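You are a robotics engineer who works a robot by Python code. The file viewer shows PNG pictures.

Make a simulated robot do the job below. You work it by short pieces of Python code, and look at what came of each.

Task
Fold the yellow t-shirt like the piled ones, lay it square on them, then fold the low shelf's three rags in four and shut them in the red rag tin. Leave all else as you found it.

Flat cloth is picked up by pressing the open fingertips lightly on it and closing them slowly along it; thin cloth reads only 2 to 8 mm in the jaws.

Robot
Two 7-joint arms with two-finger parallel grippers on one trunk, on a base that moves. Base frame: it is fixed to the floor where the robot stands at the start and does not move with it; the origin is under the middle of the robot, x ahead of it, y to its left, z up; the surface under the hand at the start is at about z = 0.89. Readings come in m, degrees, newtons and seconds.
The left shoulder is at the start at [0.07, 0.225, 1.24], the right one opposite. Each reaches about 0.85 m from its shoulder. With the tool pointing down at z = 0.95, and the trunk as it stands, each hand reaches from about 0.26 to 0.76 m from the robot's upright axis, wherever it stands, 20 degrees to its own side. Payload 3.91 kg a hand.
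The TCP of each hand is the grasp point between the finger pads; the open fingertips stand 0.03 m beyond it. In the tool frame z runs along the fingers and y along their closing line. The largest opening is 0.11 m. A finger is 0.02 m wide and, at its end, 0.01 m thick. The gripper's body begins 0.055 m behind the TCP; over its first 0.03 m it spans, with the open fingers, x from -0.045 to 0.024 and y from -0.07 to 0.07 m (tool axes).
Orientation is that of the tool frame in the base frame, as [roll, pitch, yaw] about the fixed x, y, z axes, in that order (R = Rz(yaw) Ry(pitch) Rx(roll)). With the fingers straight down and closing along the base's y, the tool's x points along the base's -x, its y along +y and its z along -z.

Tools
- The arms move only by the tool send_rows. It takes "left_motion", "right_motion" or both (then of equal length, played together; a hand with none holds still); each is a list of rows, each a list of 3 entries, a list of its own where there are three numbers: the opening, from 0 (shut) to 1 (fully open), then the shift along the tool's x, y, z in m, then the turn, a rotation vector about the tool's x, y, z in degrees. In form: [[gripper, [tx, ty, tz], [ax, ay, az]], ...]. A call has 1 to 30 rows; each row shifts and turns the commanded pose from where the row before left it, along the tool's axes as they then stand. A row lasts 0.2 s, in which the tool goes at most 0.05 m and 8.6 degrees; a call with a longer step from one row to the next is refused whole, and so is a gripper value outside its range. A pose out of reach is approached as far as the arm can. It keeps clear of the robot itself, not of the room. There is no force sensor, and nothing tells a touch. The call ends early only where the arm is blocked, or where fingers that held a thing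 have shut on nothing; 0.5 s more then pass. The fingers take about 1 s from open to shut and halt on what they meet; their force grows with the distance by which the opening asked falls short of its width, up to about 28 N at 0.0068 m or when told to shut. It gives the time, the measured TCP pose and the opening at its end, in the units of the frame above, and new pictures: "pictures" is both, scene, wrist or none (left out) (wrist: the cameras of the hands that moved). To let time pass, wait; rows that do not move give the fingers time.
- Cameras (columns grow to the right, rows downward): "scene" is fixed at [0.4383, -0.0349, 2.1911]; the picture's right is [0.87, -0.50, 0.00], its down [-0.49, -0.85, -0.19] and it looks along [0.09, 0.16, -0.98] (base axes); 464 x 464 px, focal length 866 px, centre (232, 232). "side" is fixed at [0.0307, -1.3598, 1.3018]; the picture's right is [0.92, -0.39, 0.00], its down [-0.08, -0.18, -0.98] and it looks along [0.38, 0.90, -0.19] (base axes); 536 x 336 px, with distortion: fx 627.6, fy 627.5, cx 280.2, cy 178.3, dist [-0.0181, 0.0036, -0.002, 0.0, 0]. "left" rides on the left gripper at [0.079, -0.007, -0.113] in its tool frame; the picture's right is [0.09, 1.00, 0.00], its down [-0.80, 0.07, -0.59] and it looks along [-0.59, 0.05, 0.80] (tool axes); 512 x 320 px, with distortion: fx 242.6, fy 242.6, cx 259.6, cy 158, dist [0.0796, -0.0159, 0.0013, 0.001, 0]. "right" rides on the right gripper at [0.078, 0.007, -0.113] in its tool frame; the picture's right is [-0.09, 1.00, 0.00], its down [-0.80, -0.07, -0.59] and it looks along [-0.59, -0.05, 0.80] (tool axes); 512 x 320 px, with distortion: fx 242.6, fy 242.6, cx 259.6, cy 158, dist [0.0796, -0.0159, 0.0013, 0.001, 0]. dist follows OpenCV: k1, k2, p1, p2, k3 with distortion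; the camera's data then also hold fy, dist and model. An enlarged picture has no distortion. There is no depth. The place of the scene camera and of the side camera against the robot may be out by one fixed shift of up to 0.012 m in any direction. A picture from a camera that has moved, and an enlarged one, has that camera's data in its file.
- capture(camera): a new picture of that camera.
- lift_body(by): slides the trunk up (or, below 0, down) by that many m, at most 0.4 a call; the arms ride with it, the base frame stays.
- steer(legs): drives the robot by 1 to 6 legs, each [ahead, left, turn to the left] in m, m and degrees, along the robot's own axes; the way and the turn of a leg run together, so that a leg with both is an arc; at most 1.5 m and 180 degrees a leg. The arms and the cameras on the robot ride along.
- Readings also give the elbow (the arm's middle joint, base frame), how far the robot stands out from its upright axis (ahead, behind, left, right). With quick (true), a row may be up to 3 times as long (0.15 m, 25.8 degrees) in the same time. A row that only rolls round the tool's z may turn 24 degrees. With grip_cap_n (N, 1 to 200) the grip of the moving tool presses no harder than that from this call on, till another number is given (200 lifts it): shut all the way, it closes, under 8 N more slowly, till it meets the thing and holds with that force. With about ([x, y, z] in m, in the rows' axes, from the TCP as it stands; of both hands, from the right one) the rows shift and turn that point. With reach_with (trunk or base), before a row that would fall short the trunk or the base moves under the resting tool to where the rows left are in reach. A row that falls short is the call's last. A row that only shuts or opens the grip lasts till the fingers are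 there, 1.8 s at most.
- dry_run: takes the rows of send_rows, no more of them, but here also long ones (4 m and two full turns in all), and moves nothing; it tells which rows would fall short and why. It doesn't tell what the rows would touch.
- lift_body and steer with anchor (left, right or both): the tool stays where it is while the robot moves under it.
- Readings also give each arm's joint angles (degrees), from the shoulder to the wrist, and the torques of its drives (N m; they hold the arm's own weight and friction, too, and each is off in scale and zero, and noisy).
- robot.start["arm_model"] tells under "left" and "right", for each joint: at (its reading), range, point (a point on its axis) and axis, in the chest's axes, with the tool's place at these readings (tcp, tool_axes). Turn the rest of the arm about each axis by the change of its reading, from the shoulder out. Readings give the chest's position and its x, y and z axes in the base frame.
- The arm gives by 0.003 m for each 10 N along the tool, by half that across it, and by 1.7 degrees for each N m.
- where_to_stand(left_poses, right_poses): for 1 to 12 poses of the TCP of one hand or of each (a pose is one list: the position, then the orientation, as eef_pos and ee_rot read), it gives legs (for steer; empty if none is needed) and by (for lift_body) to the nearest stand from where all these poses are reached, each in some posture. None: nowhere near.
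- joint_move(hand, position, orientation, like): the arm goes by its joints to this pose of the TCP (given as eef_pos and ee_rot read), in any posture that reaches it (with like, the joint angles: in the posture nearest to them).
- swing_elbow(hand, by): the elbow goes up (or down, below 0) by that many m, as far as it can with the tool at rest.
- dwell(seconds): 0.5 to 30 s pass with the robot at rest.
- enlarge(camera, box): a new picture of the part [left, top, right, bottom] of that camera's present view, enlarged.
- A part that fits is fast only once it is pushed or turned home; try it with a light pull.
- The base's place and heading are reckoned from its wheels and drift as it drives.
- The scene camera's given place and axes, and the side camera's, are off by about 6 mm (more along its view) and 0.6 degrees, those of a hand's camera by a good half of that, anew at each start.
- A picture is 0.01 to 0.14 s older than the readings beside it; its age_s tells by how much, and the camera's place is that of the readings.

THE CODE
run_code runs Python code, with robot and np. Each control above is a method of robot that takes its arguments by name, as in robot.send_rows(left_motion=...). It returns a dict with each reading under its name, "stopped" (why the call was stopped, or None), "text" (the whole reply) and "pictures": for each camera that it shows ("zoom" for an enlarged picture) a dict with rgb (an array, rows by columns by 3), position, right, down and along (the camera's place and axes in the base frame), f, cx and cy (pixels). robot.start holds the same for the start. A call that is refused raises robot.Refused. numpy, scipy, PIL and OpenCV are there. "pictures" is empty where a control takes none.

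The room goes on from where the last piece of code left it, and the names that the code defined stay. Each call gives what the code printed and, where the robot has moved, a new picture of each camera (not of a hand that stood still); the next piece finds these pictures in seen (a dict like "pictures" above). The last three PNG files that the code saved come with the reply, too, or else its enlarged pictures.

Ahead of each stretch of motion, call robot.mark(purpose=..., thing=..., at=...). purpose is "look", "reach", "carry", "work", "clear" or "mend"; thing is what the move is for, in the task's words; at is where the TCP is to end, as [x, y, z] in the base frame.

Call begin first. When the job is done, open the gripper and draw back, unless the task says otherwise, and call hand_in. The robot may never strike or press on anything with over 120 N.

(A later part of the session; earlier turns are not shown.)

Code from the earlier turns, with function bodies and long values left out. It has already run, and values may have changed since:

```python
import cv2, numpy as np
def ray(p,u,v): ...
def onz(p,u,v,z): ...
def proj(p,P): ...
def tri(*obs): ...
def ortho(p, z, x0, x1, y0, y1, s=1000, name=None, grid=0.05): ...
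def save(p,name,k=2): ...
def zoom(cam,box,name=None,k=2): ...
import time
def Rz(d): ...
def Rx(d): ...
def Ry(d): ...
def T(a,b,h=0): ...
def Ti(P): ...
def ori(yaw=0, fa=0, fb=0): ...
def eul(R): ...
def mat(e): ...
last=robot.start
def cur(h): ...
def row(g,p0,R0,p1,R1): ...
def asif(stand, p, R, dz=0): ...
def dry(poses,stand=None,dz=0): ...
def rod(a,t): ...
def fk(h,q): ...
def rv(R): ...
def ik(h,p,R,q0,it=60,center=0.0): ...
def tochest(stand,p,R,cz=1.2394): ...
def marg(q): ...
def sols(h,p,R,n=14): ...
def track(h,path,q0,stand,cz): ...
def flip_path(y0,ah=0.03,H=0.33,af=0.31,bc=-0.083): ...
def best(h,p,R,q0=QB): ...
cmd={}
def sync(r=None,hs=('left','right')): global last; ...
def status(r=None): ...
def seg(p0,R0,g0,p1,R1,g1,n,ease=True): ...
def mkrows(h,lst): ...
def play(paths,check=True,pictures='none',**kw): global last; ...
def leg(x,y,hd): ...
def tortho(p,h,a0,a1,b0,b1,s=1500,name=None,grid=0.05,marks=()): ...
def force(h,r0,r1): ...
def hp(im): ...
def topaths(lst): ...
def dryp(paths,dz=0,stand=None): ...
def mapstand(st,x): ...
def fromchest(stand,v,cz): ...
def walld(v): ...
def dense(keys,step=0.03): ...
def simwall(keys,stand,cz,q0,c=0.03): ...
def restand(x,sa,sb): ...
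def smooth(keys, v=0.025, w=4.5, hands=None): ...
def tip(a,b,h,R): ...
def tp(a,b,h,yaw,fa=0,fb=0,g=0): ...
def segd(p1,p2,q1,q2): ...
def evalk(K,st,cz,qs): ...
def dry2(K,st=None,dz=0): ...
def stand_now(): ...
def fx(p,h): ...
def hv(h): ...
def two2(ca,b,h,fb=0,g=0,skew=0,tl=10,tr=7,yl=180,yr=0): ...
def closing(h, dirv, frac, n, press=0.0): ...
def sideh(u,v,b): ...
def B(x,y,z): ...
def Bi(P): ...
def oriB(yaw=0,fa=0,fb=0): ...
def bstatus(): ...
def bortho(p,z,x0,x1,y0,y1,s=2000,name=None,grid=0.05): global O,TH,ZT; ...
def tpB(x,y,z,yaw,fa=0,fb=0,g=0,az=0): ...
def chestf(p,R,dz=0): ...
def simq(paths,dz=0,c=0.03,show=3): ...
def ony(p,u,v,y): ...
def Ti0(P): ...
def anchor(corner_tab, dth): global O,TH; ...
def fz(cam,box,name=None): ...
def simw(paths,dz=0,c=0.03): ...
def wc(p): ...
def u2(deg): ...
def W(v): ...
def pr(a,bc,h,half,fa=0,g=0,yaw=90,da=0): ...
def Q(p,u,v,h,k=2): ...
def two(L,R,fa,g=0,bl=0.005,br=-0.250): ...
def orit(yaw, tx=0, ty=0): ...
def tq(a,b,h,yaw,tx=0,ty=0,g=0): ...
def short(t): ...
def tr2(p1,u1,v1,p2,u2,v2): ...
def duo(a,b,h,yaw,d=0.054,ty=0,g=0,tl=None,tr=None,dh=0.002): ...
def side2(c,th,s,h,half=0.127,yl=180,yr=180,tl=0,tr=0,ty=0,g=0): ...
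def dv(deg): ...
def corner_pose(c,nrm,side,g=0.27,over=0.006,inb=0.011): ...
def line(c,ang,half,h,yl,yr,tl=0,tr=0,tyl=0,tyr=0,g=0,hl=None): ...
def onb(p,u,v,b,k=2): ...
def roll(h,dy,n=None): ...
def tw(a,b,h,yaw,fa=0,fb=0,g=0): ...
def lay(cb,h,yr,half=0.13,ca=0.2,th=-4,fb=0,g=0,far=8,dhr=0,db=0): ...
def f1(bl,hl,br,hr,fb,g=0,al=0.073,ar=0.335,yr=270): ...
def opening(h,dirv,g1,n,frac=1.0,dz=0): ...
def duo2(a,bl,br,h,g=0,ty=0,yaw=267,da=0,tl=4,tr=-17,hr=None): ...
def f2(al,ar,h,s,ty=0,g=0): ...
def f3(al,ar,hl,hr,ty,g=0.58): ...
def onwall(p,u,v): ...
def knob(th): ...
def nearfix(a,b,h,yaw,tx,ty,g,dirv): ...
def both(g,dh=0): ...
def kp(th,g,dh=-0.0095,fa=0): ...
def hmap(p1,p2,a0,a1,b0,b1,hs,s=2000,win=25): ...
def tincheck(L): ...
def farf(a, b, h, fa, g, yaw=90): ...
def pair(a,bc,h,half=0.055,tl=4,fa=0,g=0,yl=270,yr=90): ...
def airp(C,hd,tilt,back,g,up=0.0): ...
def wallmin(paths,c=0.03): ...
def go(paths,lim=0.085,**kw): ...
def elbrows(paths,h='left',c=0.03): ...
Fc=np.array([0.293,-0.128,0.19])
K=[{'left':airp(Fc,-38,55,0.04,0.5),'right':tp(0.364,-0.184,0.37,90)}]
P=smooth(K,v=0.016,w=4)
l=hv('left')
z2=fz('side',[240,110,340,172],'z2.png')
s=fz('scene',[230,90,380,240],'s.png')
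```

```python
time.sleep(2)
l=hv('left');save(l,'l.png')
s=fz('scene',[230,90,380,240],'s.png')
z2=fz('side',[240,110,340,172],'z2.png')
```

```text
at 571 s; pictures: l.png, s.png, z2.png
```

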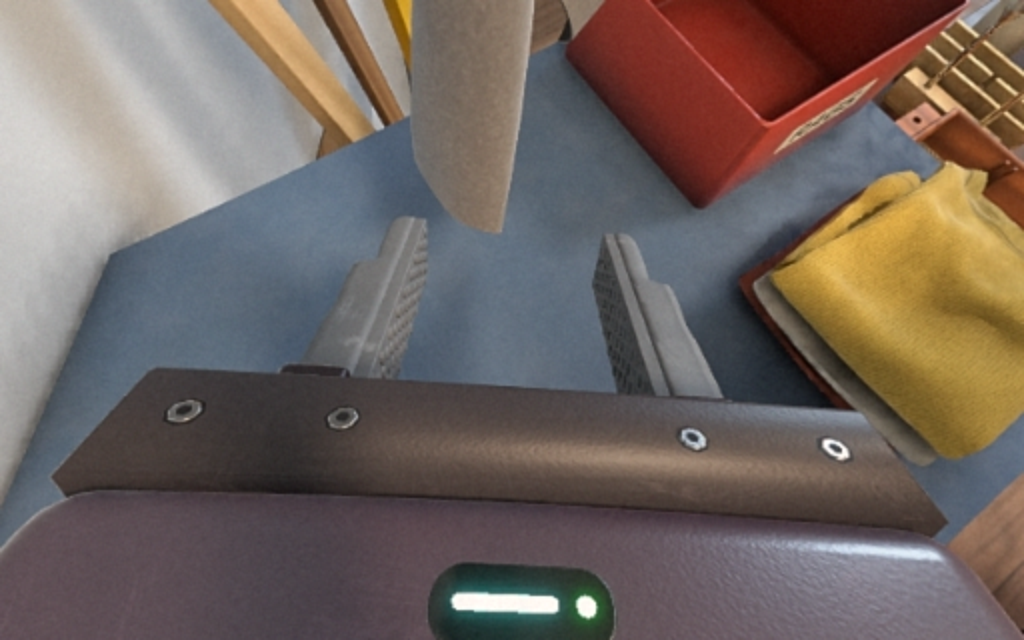

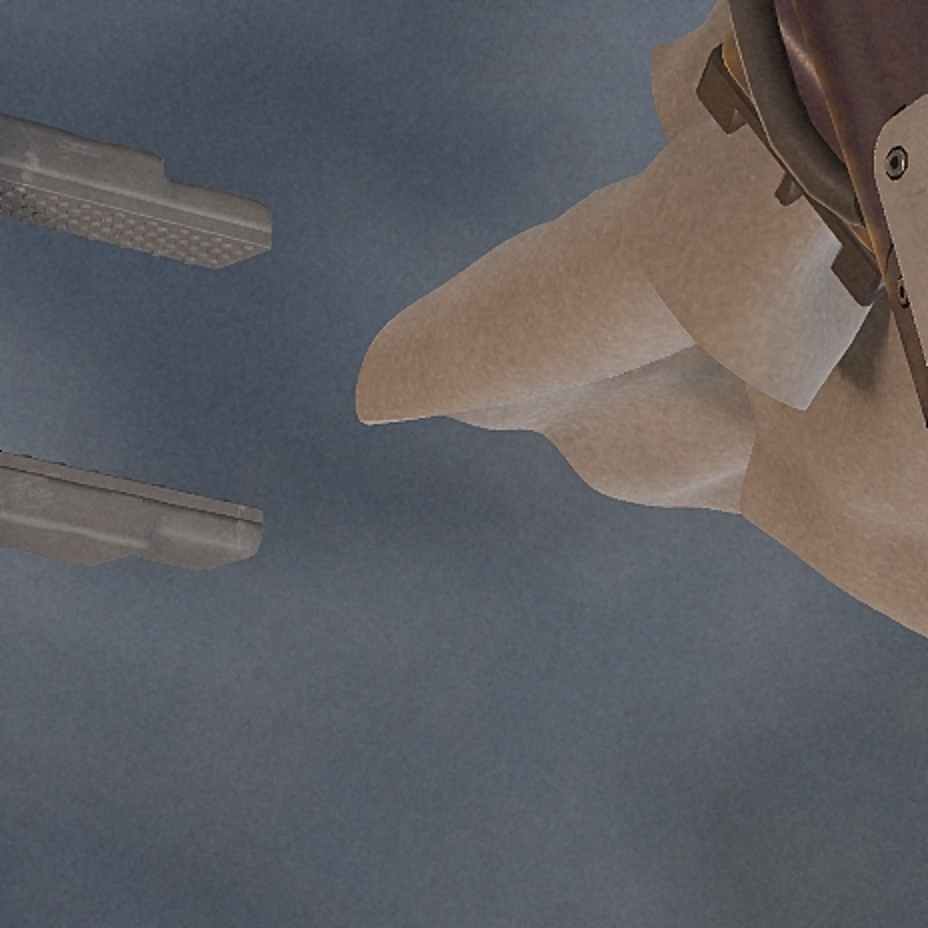

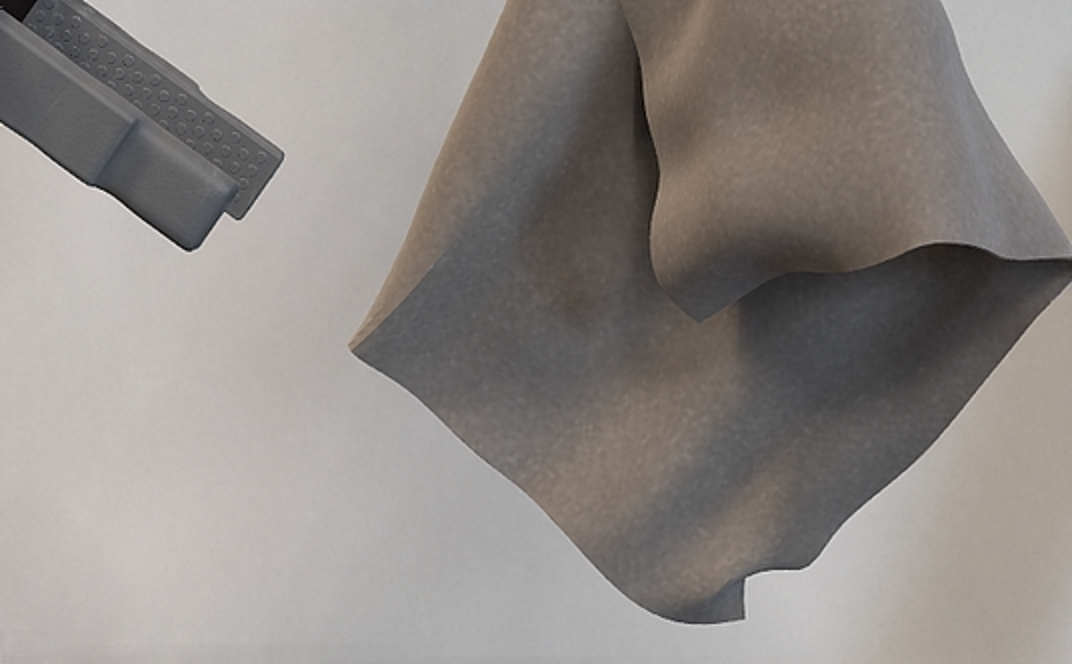

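```python
X,e=tr2(l,495,231,s,363,421);print(X,e,tr2(l,495,231,z2,350-30,348+14))
p,R=cmd['left'];loc=R.T@(T(*X)-p);print('tool frame',loc.round(4))
tgt=p+R@np.array([loc[0]+0.012,loc[1]-0.003,loc[2]-0.03+0.017])
P=smooth([{'left':(tgt,R,0.5)}],v=0.016)
P['left']+=[(tgt,R,g) for g in (0.35,0.2,0.06,0)]
print(elbrows(P))
print(go(P,lim=0.08));status()
l=hv('left');save(l,'l.png')
z2=fz('side',[240,110,340,172],'z2.png')
```

```text
[ 0.291 -0.119  0.176] [0.002, 0.002] (array([ 0.293, -0.119,  0.175]), [0.0002, 0.0002])
tool frame [-0.015 -0.005  0.072]
[0.088, 0.093, 0.1, 0.107, 0.112, 0.115, 0.115, 0.114, 0.114, 0.114]
True
t 574.8 stopped None base [0.2146, 0.0771, 19.2] chest z 1.4169
  left tab [ 0.29  -0.116  0.194] rot [-179.4, -54.8, -35.3] gap 0.0027 lag [ 0.9 -1.1  0.2] q [  81   38 -118  113   -1  -26  -97] elb [0.382, 0.55, 1.369]
  right tab [ 0.365 -0.184  0.4  ] rot [-179.8, 0.3, -86.9] gap 0.002 lag [ 0.7 -0.5  0. ] q [ 134   20 -129   92  -67   40   82] elb [0.581, -0.128, 1.609]
at 575 s; pictures: scene, left, side, l.png, z2.png
```

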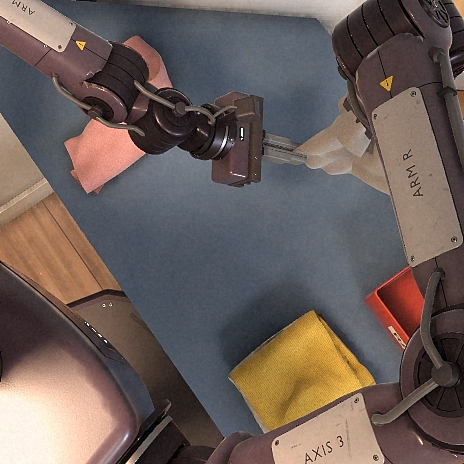

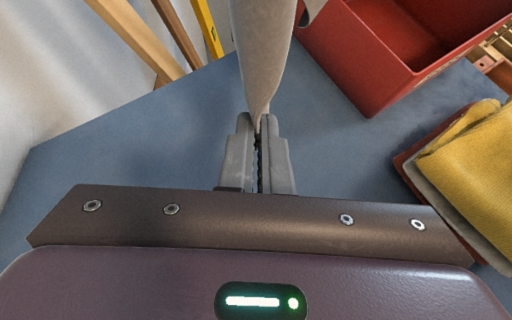

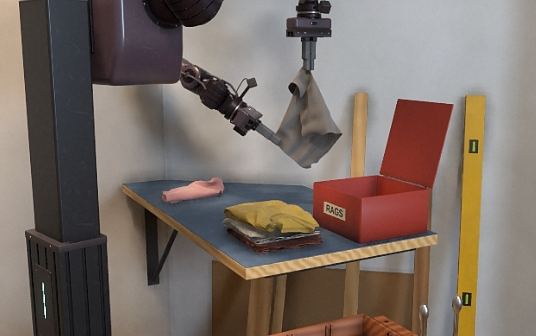

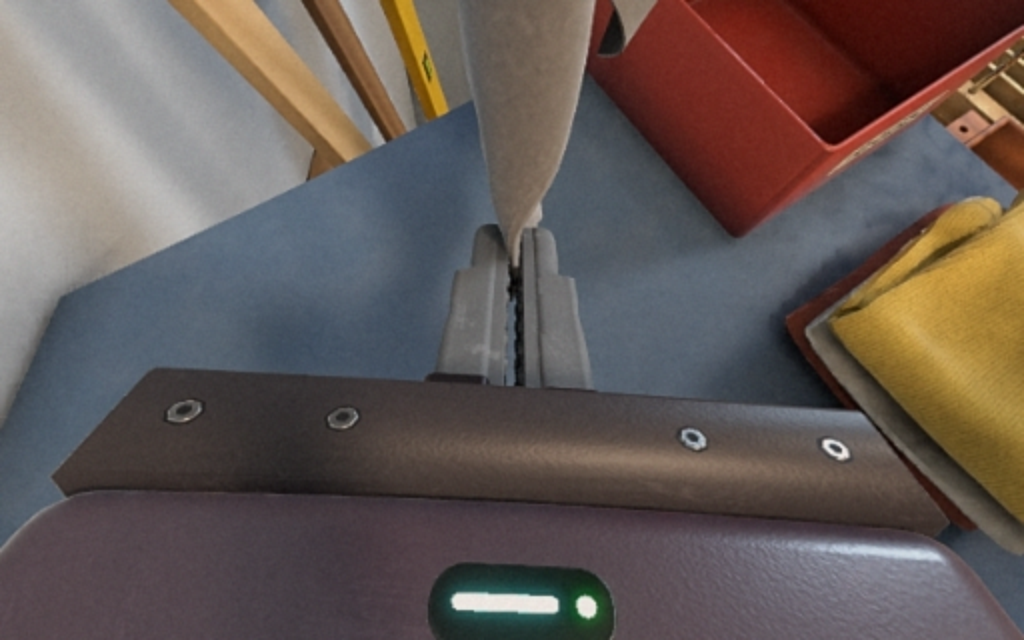

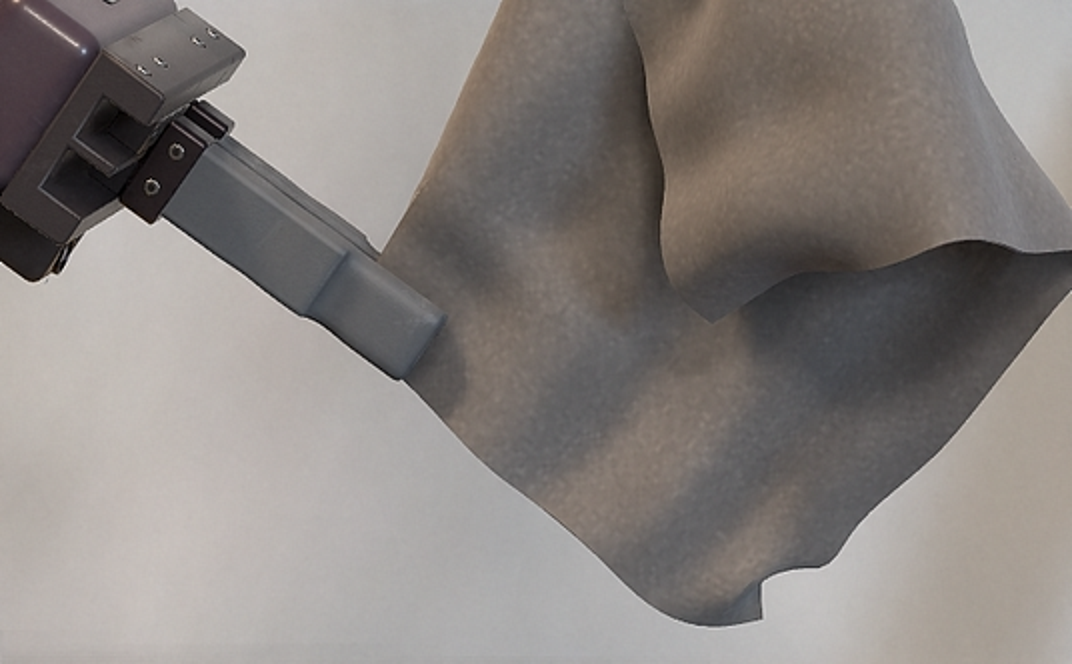

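```python
def span(c,h,ang,L,el,tilt,yr,tr=0):
    # centre c, direction ang (left->right hand), length L, elevation el of the line
    u=np.array([np.cos(np.radians(ang))*np.cos(np.radians(el)),np.sin(np.radians(ang))*np.cos(np.radians(el)),np.sin(np.radians(el))])
    C=np.array([c[0],c[1],h]);A=C-u*L/2;B_=C+u*L/2
    return {'left':tq(A[0],A[1],A[2],180+ang,-tilt,0,0),'right':tp(B_[0],B_[1],B_[2],yr,tr,0,0)}
print(Ti(cmd['left'][0]+0.03*cmd['left'][1][:,2]))
for ang,cc in ((-4,(0.26,-0.03)),(-15,(0.26,-0.04)),(-25,(0.27,-0.05))):
    K=[span((0.31,-0.12),0.27,-36,0.195,38,35,95),span((0.28,-0.07),0.265,(ang-36)/2,0.195,12,18,110),span(cc,0.25,ang,0.195,0,10,130+ang)]
    print(short(dry2(K)));P=smooth(K,v=0.022,w=4.5);simw(P);print(elbrows(P))
```

```text
[ 0.309 -0.13   0.177]
every row is in reach
left err 0.000 marg 12 elbow-wall 0.098 wrist-wall 0.280 cam-wall 0.254 [ 112.   34. -109.  131.  -71.   -0.  -14.]
right err 0.000 marg 16 elbow-wall 0.460 wrist-wall 0.177 cam-wall 0.199 [ 114.   -7. -130.   67.  -58.   38.   56.]
[0.113, 0.107, 0.101, 0.098, 0.098, 0.099, 0.101, 0.103, 0.107, 0.112, 0.119, 0.122, 0.125, 0.129, 0.132, 0.135]
every row is in reach
left err 0.000 marg 13 elbow-wall 0.098 wrist-wall 0.281 cam-wall 0.257 [ 111.   38. -108.  130.  -71.   -0.  -29.]
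right err 0.000 marg 16 elbow-wall 0.477 wrist-wall 0.201 cam-wall 0.240 [ 115.   -1. -128.   74.  -59.   34.   66.]
[0.113, 0.107, 0.102, 0.099, 0.098, 0.099, 0.099, 0.101, 0.103, 0.108, 0.111, 0.114, 0.118, 0.121]
every row is in reach
left err 0.000 marg 14 elbow-wall 0.097 wrist-wall 0.274 cam-wall 0.253 [ 110.   40. -109.  127.  -69.    2.  -44.]
right err 0.000 marg 16 elbow-wall 0.491 wrist-wall 0.218 cam-wall 0.271 [ 116.    4. -128.   78.  -60.   32.   75.]
[0.114, 0.108, 0.104, 0.101, 0.099, 0.098, 0.097, 0.097, 0.098, 0.102, 0.107, 0.112, 0.115]
at 575 s; pictures: scene, side
```

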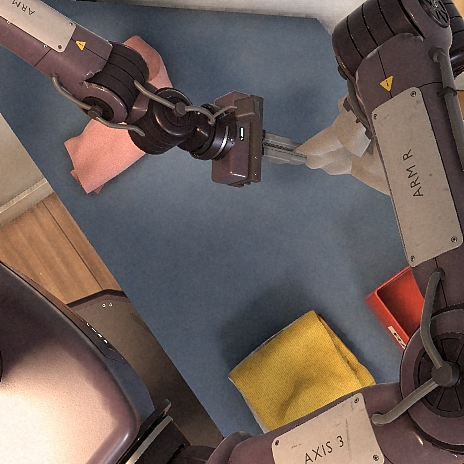

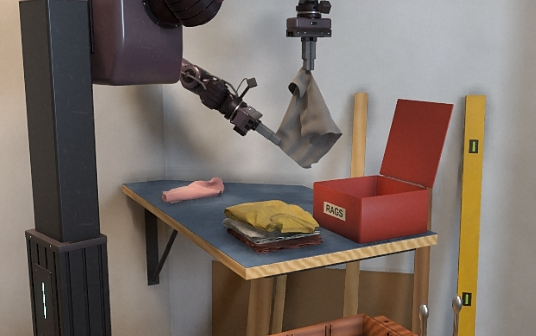

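```python
robot.mark(purpose='mend',thing='grey rag',at=T(0.33,-0.04,0.30).round(3).tolist())
K=[span((0.31,-0.12),0.275,-36,0.195,38,35,95),span((0.27,-0.07),0.275,-21,0.198,12,18,110),span((0.24,-0.03),0.27,-6,0.20,0,10,124)]
P=smooth(K,v=0.022,w=4.5)
print(go(P));status()
time.sleep(1)
z=fz('side',[190,70,350,200],'z.png')
l=hv('left');save(l,'l.png')
```

```text
True
t 579.5 stopped None base [0.2146, 0.0771, 19.2] chest z 1.4173
  left tab [ 0.136 -0.021  0.299] rot [-179.9, -10.1, -3.0] gap 0.0027 lag [ 0.5 -1.6 -0.3] q [ 116   36 -107  137  -72    3  -12] elb [0.373, 0.537, 1.523]
  right tab [ 0.34 -0.04  0.3 ] rot [-179.8, 0.2, -53.0] gap 0.002 lag [0.7 0.5 0.2] q [ 118   -3 -127   75  -59   37   61] elb [0.594, 0.001, 1.548]
at 580 s; pictures: scene, right, left, side, z.png, l.png
```

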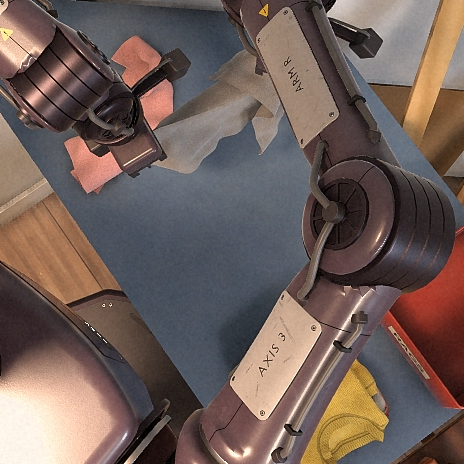

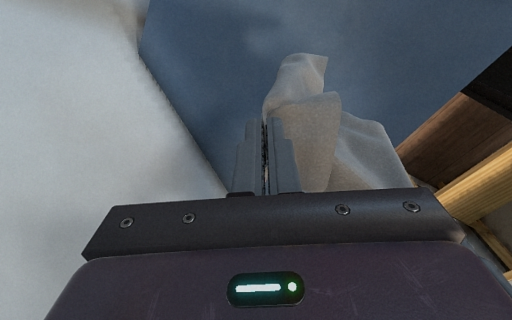

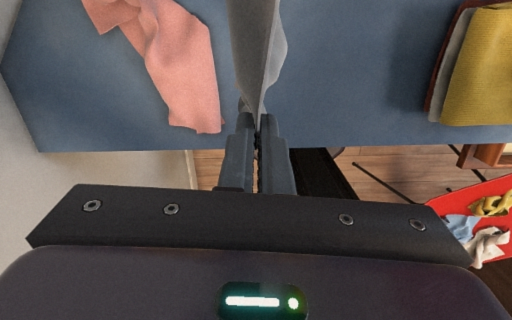

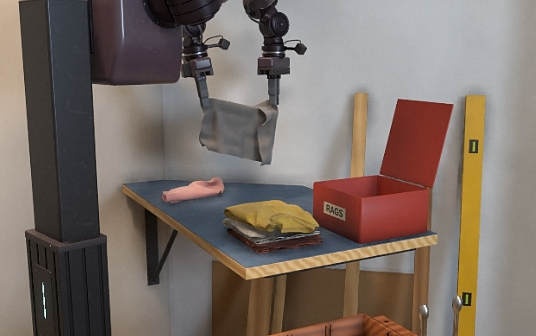

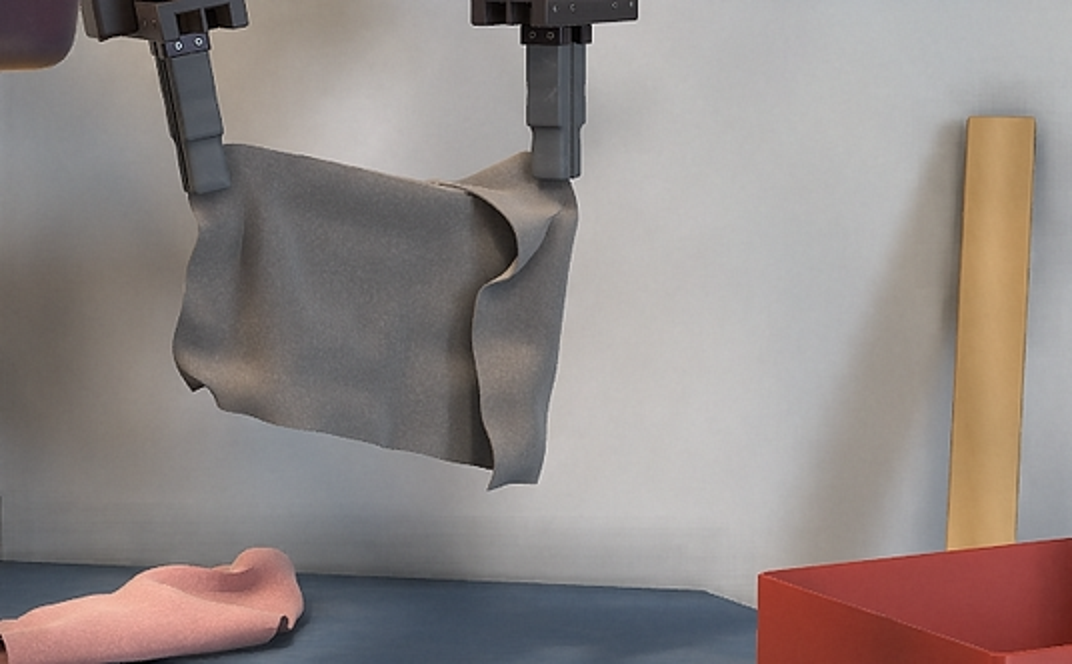

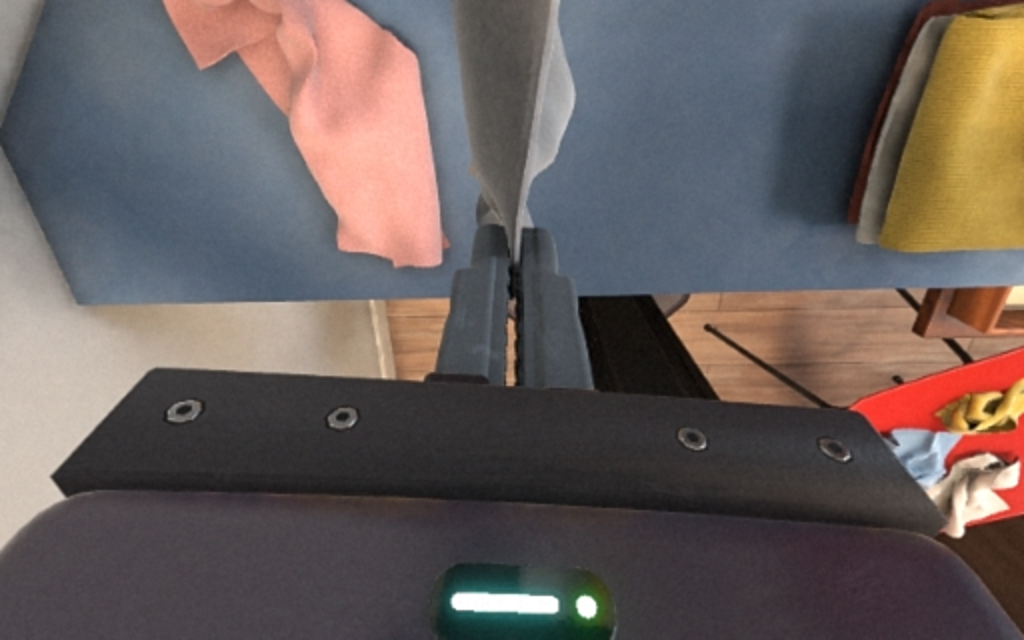

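```python
K=[span((0.235,-0.02),0.235,-6,0.202,0,10,205)]
P=smooth(K,v=0.022,w=7)
print(go(P));status()
time.sleep(1)
z=fz('side',[190,80,350,210],'z.png')
r=hv('right');save(r,'r.png')
s=fz('scene',[120,0,360,240],'s.png')
```

```text
True
t 583.5 stopped None base [0.2146, 0.0771, 19.2] chest z 1.4171
  left tab [ 0.13  -0.01   0.265] rot [-179.9, -10.1, -3.0] gap 0.0027 lag [ 0.3 -1.3  0.3] q [ 112   38 -112  137  -70   -4  -15] elb [0.374, 0.545, 1.502]
  right tab [ 0.336 -0.03   0.265] rot [180.0, 0.1, 28.1] gap 0.002 lag [0.6 0.4 0.4] q [ 114   -6 -129   73  -56   35  -19] elb [0.596, 0.016, 1.529]
at 585 s; pictures: scene, right, left, side, z.png, r.png, s.png
```

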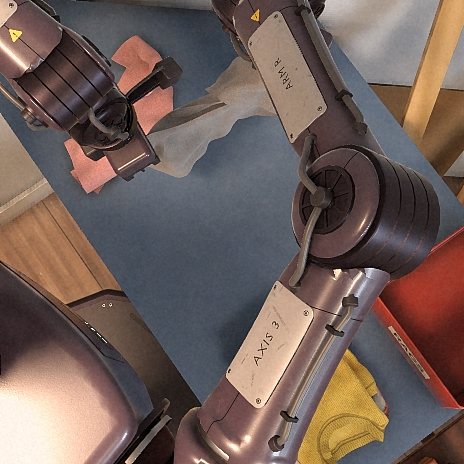

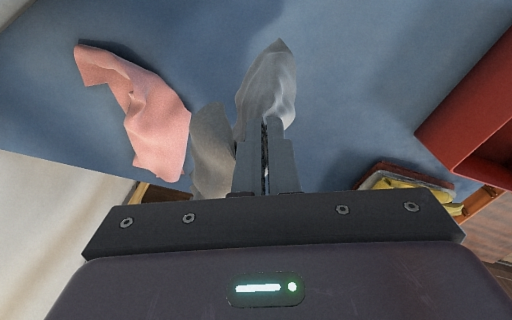

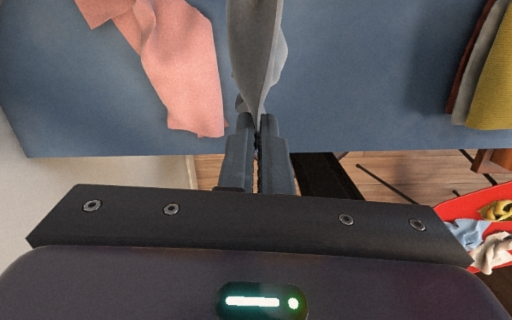

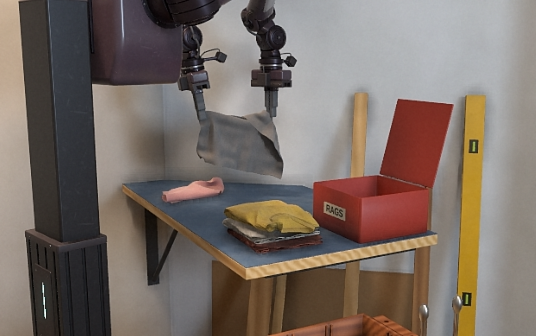

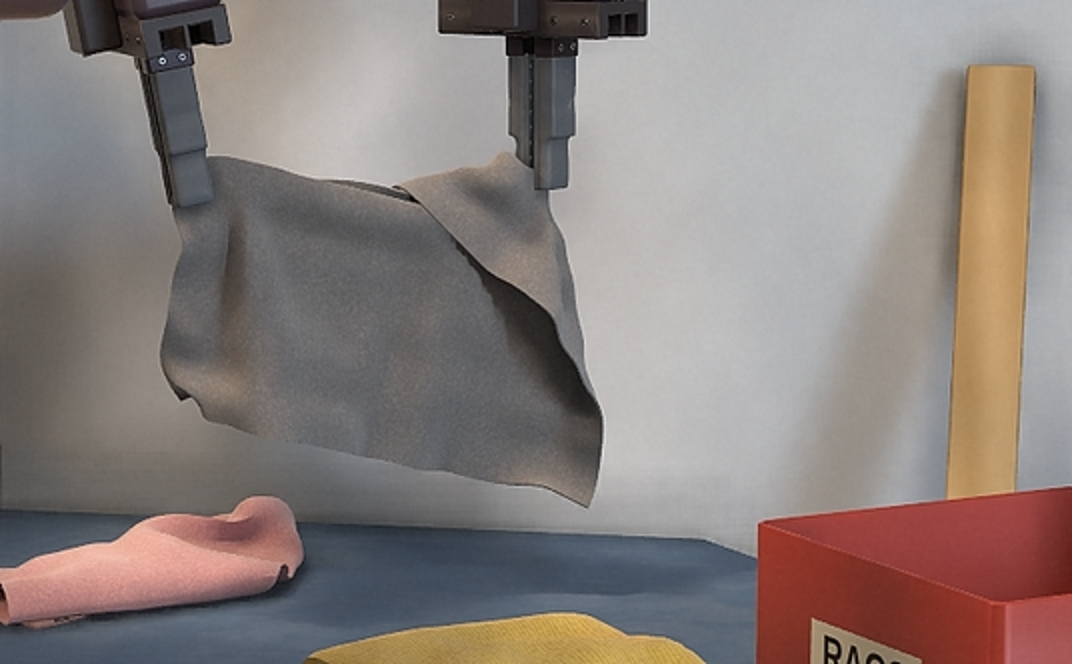

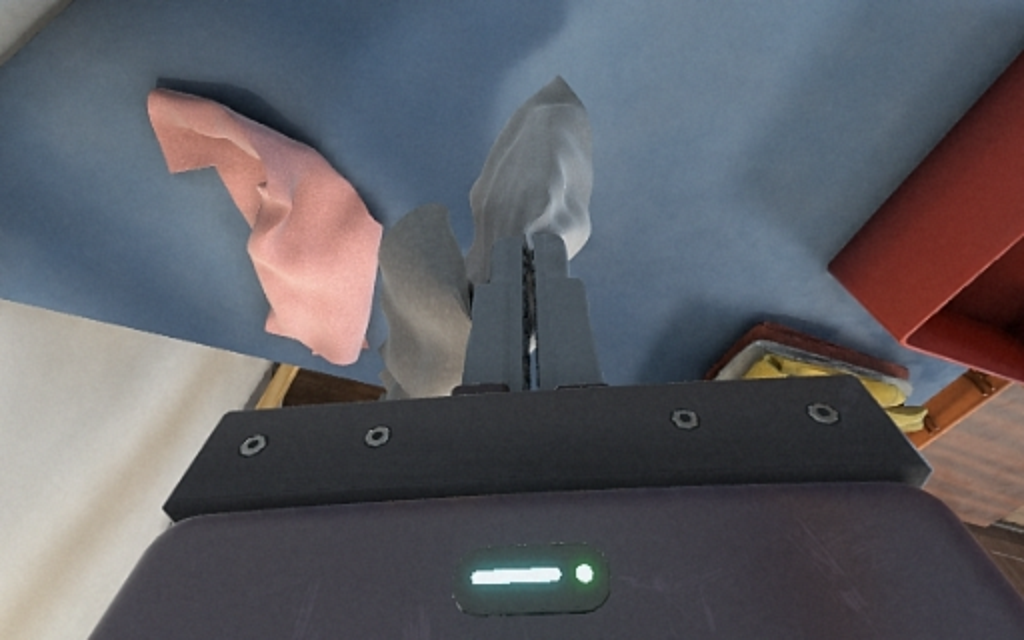

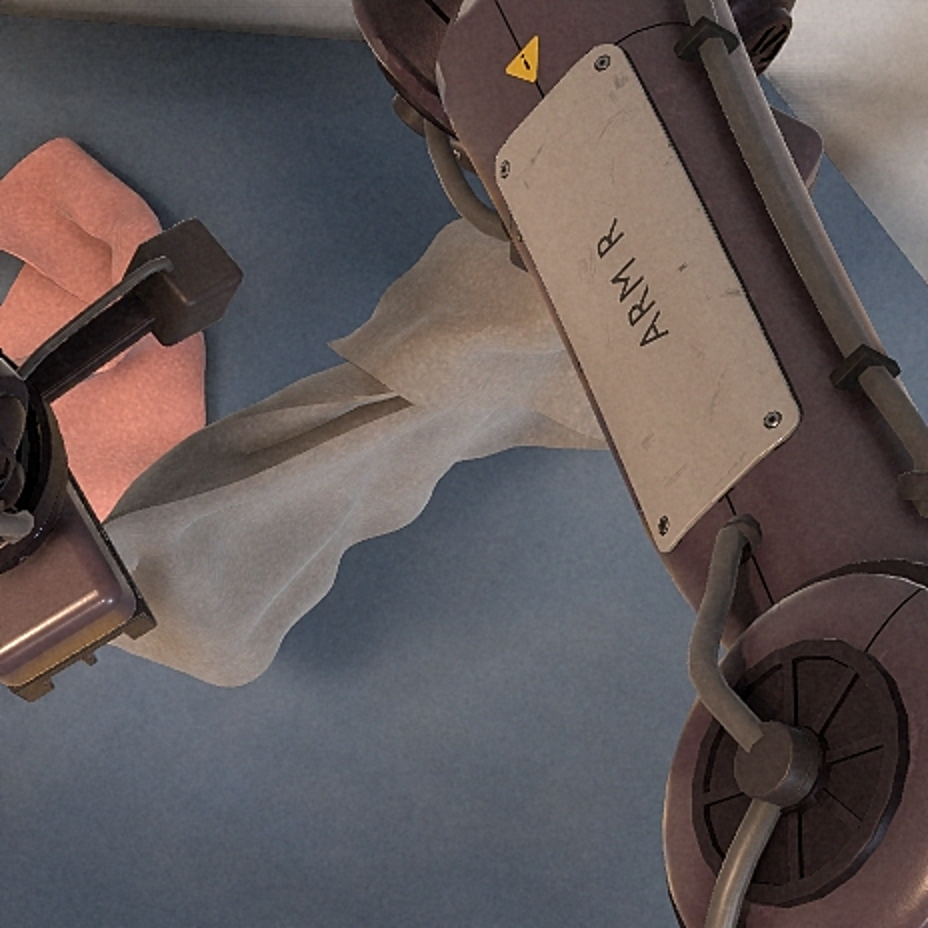

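```python
def sp2(al,bl,hl,ar,br,hr,yl=195,yr=205,tl=5,g=0,fb=0):
    return {'left':tp(al,bl,hl,yl,tl,fb,g),'right':tp(ar,br,hr,yr,0,fb,g)}
K=[sp2(0.135,0.0,0.165,0.335,-0.012,0.205),sp2(0.135,-0.03,0.125,0.335,-0.05,0.16),sp2(0.135,-0.075,0.085,0.335,-0.105,0.11),sp2(0.135,-0.115,0.055,0.335,-0.15,0.07)]
print(short(dry2(K)))
P=smooth(K,v=0.018,w=4.5);simw(P)
print(go(P));status()
s=fz('scene',[90,30,360,300],'s.png')
z=fz('side',[170,120,330,220],'z.png')
```

```text
every row is in reach
left err 0.000 marg 8 elbow-wall 0.119 wrist-wall 0.299 cam-wall 0.225 [  84.    8. -121.  108.  -60.  -20.    6.]
right err 0.000 marg 13 elbow-wall 0.443 wrist-wall 0.173 cam-wall 0.086 [  93.   12. -129.   80.  -53.    9.  -30.]
True
t 589.5 stopped None base [0.2146, 0.0771, 19.2] chest z 1.4173
  left tab [ 0.134 -0.116  0.085] rot [178.7, -5.2, 18.0] gap 0.0027 lag [ 1.2 -1.   0. ] q [  83    9 -120  108  -61  -21    6] elb [0.477, 0.432, 1.372]
  right tab [ 0.336 -0.15   0.1  ] rot [-179.9, 0.0, 27.9] gap 0.002 lag [ 0.5  0.5 -0.1] q [  93   13 -127   80  -54    8  -30] elb [0.647, -0.073, 1.42]
at 590 s; pictures: scene, right, left, side, s.png, z.png
```

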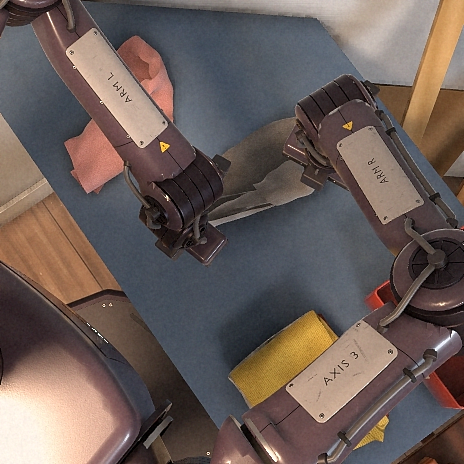

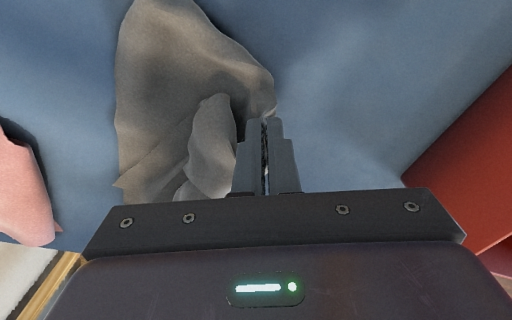

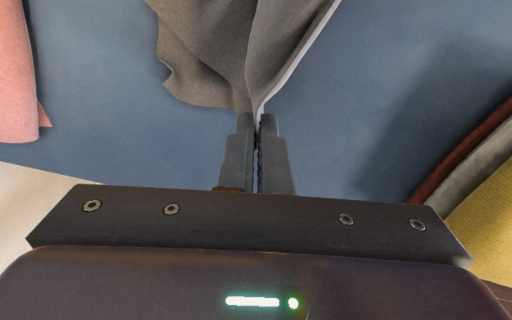

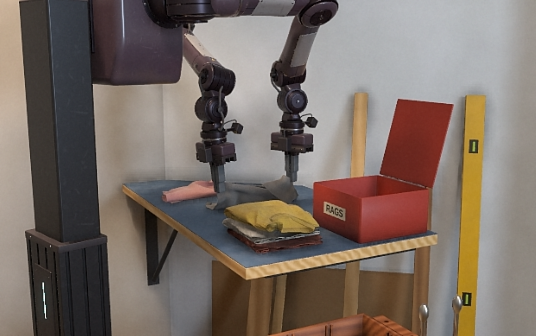

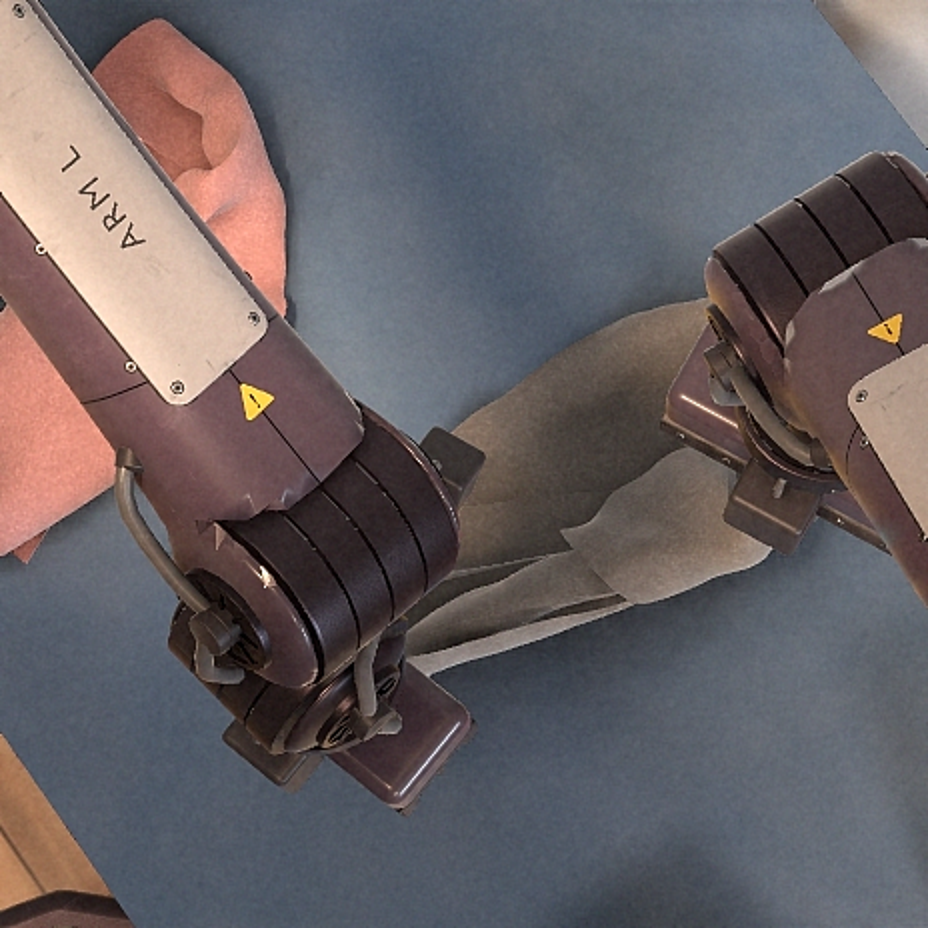

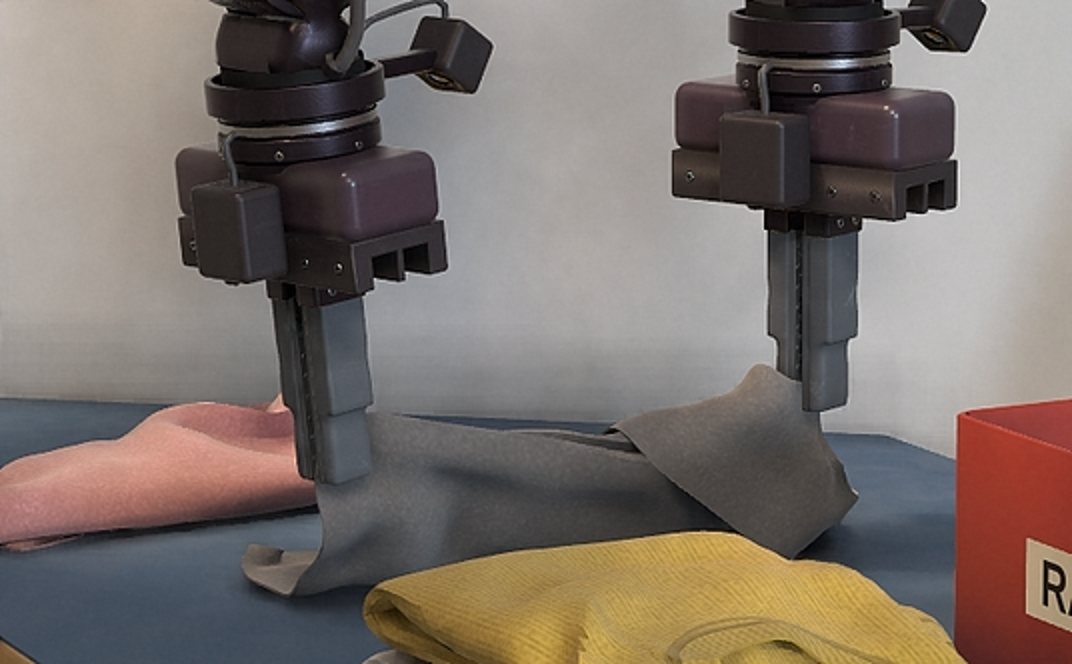

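```python
K=[sp2(0.135,-0.14,0.03,0.335,-0.18,0.04)]
P=smooth(K,v=0.016,w=4.5)
for g in (0.15,0.3,0.38):
    k=sp2(0.135,-0.14-0.02*g,0.03,0.335,-0.18-0.02*g,0.04,g=g)
    for h in P:P[h].append(k[h])
print(go(P));
K=[sp2(0.135,-0.145,0.075,0.335,-0.185,0.085,g=0.38),sp2(0.125,-0.08,0.11,0.365,-0.10,0.12,yl=180,yr=185,tl=0,g=0.38)]
P=smooth(K,v=0.024,w=5)
print(go(P));status()
l=hv('left');save(l,'l.png');r=hv('right');save(r,'r.png')
z=fz('side',[170,140,330,240],'z.png')
```

```text
True
True
t 594.0 stopped None base [0.2146, 0.0771, 19.2] chest z 1.4181
  left tab [ 0.126 -0.08   0.141] rot [-179.9, -0.2, 3.2] gap 0.0413 lag [ 0.9 -0.3  0.5] q [  92   16 -117  116  -65  -11   -8] elb [0.461, 0.469, 1.417]
  right tab [ 0.366 -0.1    0.15 ] rot [-179.8, 0.1, 8.4] gap 0.0413 lag [ 0.9  0.4 -0.3] q [  92    7 -118   68  -65   12  -17] elb [0.641, -0.04, 1.42]
at 594 s; pictures: scene, right, left, side, l.png, r.png, z.png
```

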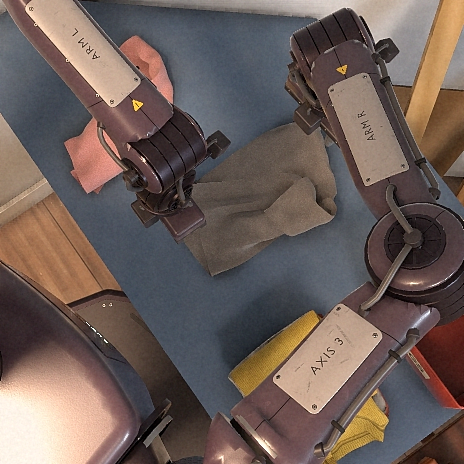

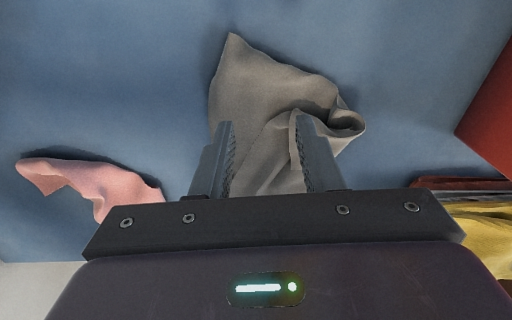

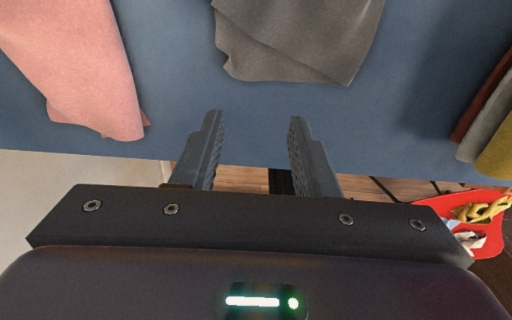

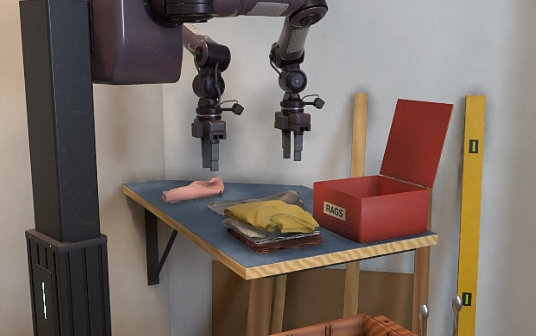

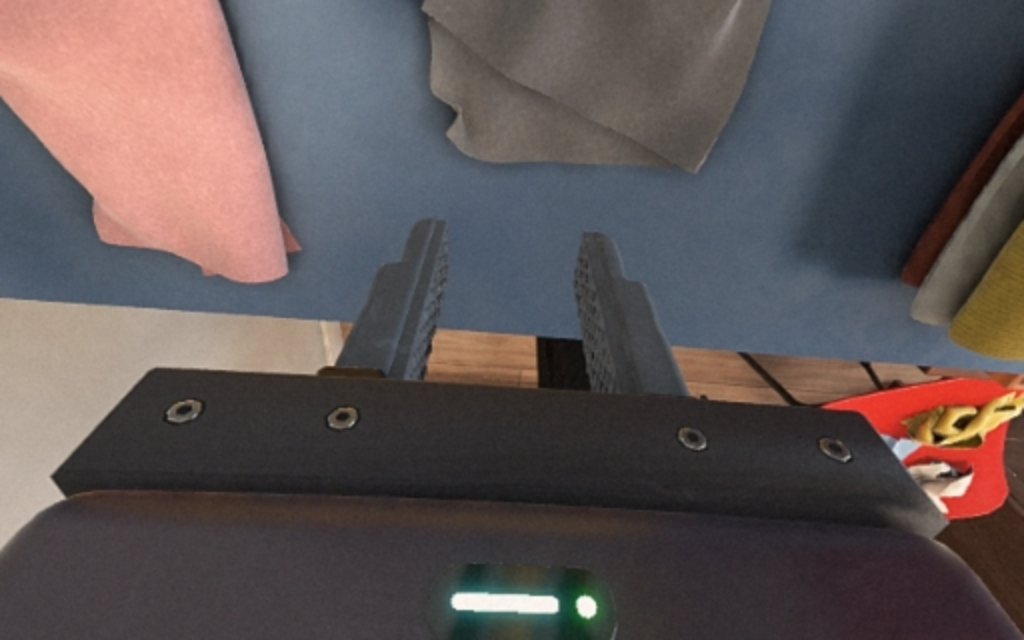

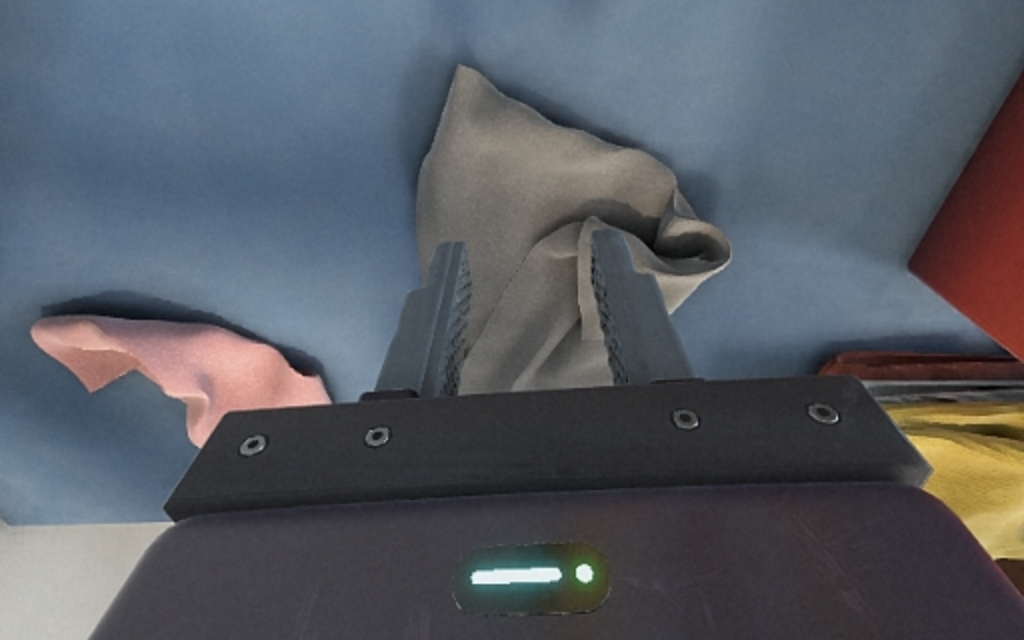

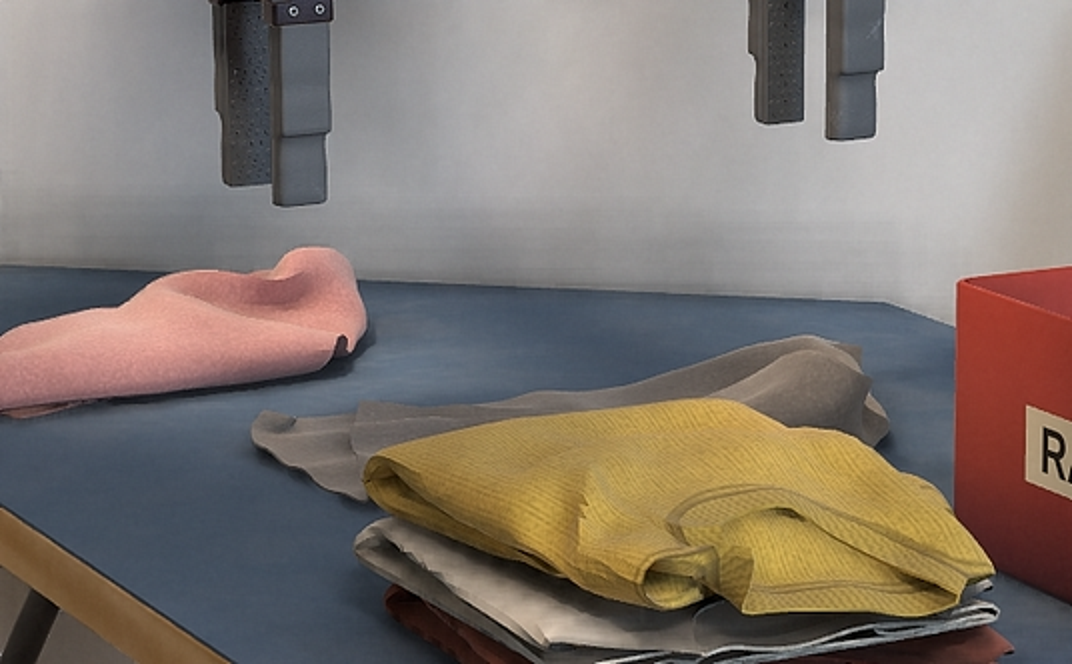

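```python
zl=fz('left',[180,0,320,90],'zl.png')
print('C4',Q(r,460,66,0.004),Q(r,460,66,0.012),'edge',Q(r,425,160,0.004),Q(r,418,230,0.004),'other edge',Q(r,500,92,0.004),Q(r,555,122,0.004))
print('C3',Q(l,455,125,0.004),Q(l,455,125,0.015),Q(l,446,135,0.015),Q(l,470,158,0.008),Q(l,520,163,0.003),Q(l,432,88,0.003),Q(l,428,25,0.003),'C2',Q(l,422,8,0.006))
print(tr2(l,447,135,z,255,420))
s=wc(robot.capture(camera='scene')['pictures']['scene'])
ss=fz('scene',[150,100,350,300],'s.png')
o=tortho(r,0.004,0.25,0.48,-0.25,0.05,s=3000,name='o.png',grid=0.02)
```

```text
C4 [ 0.405 -0.068  0.004] [ 0.406 -0.068  0.012] edge [ 0.361 -0.046  0.004] [ 0.321 -0.037  0.004] other edge [ 0.394 -0.086  0.004] [ 0.381 -0.113  0.004]
C3 [ 0.134 -0.049  0.004] [ 0.137 -0.05   0.015] [ 0.132 -0.046  0.015] [ 0.12  -0.057  0.008] [ 0.118 -0.083  0.003] [ 0.149 -0.038  0.003] [ 0.174 -0.037  0.003] C2 [ 0.18  -0.035  0.006]
(array([ 0.134, -0.048,  0.013]), [0.0026, 0.0026])
at 594 s; pictures: zl.png, s.png, o.png
```

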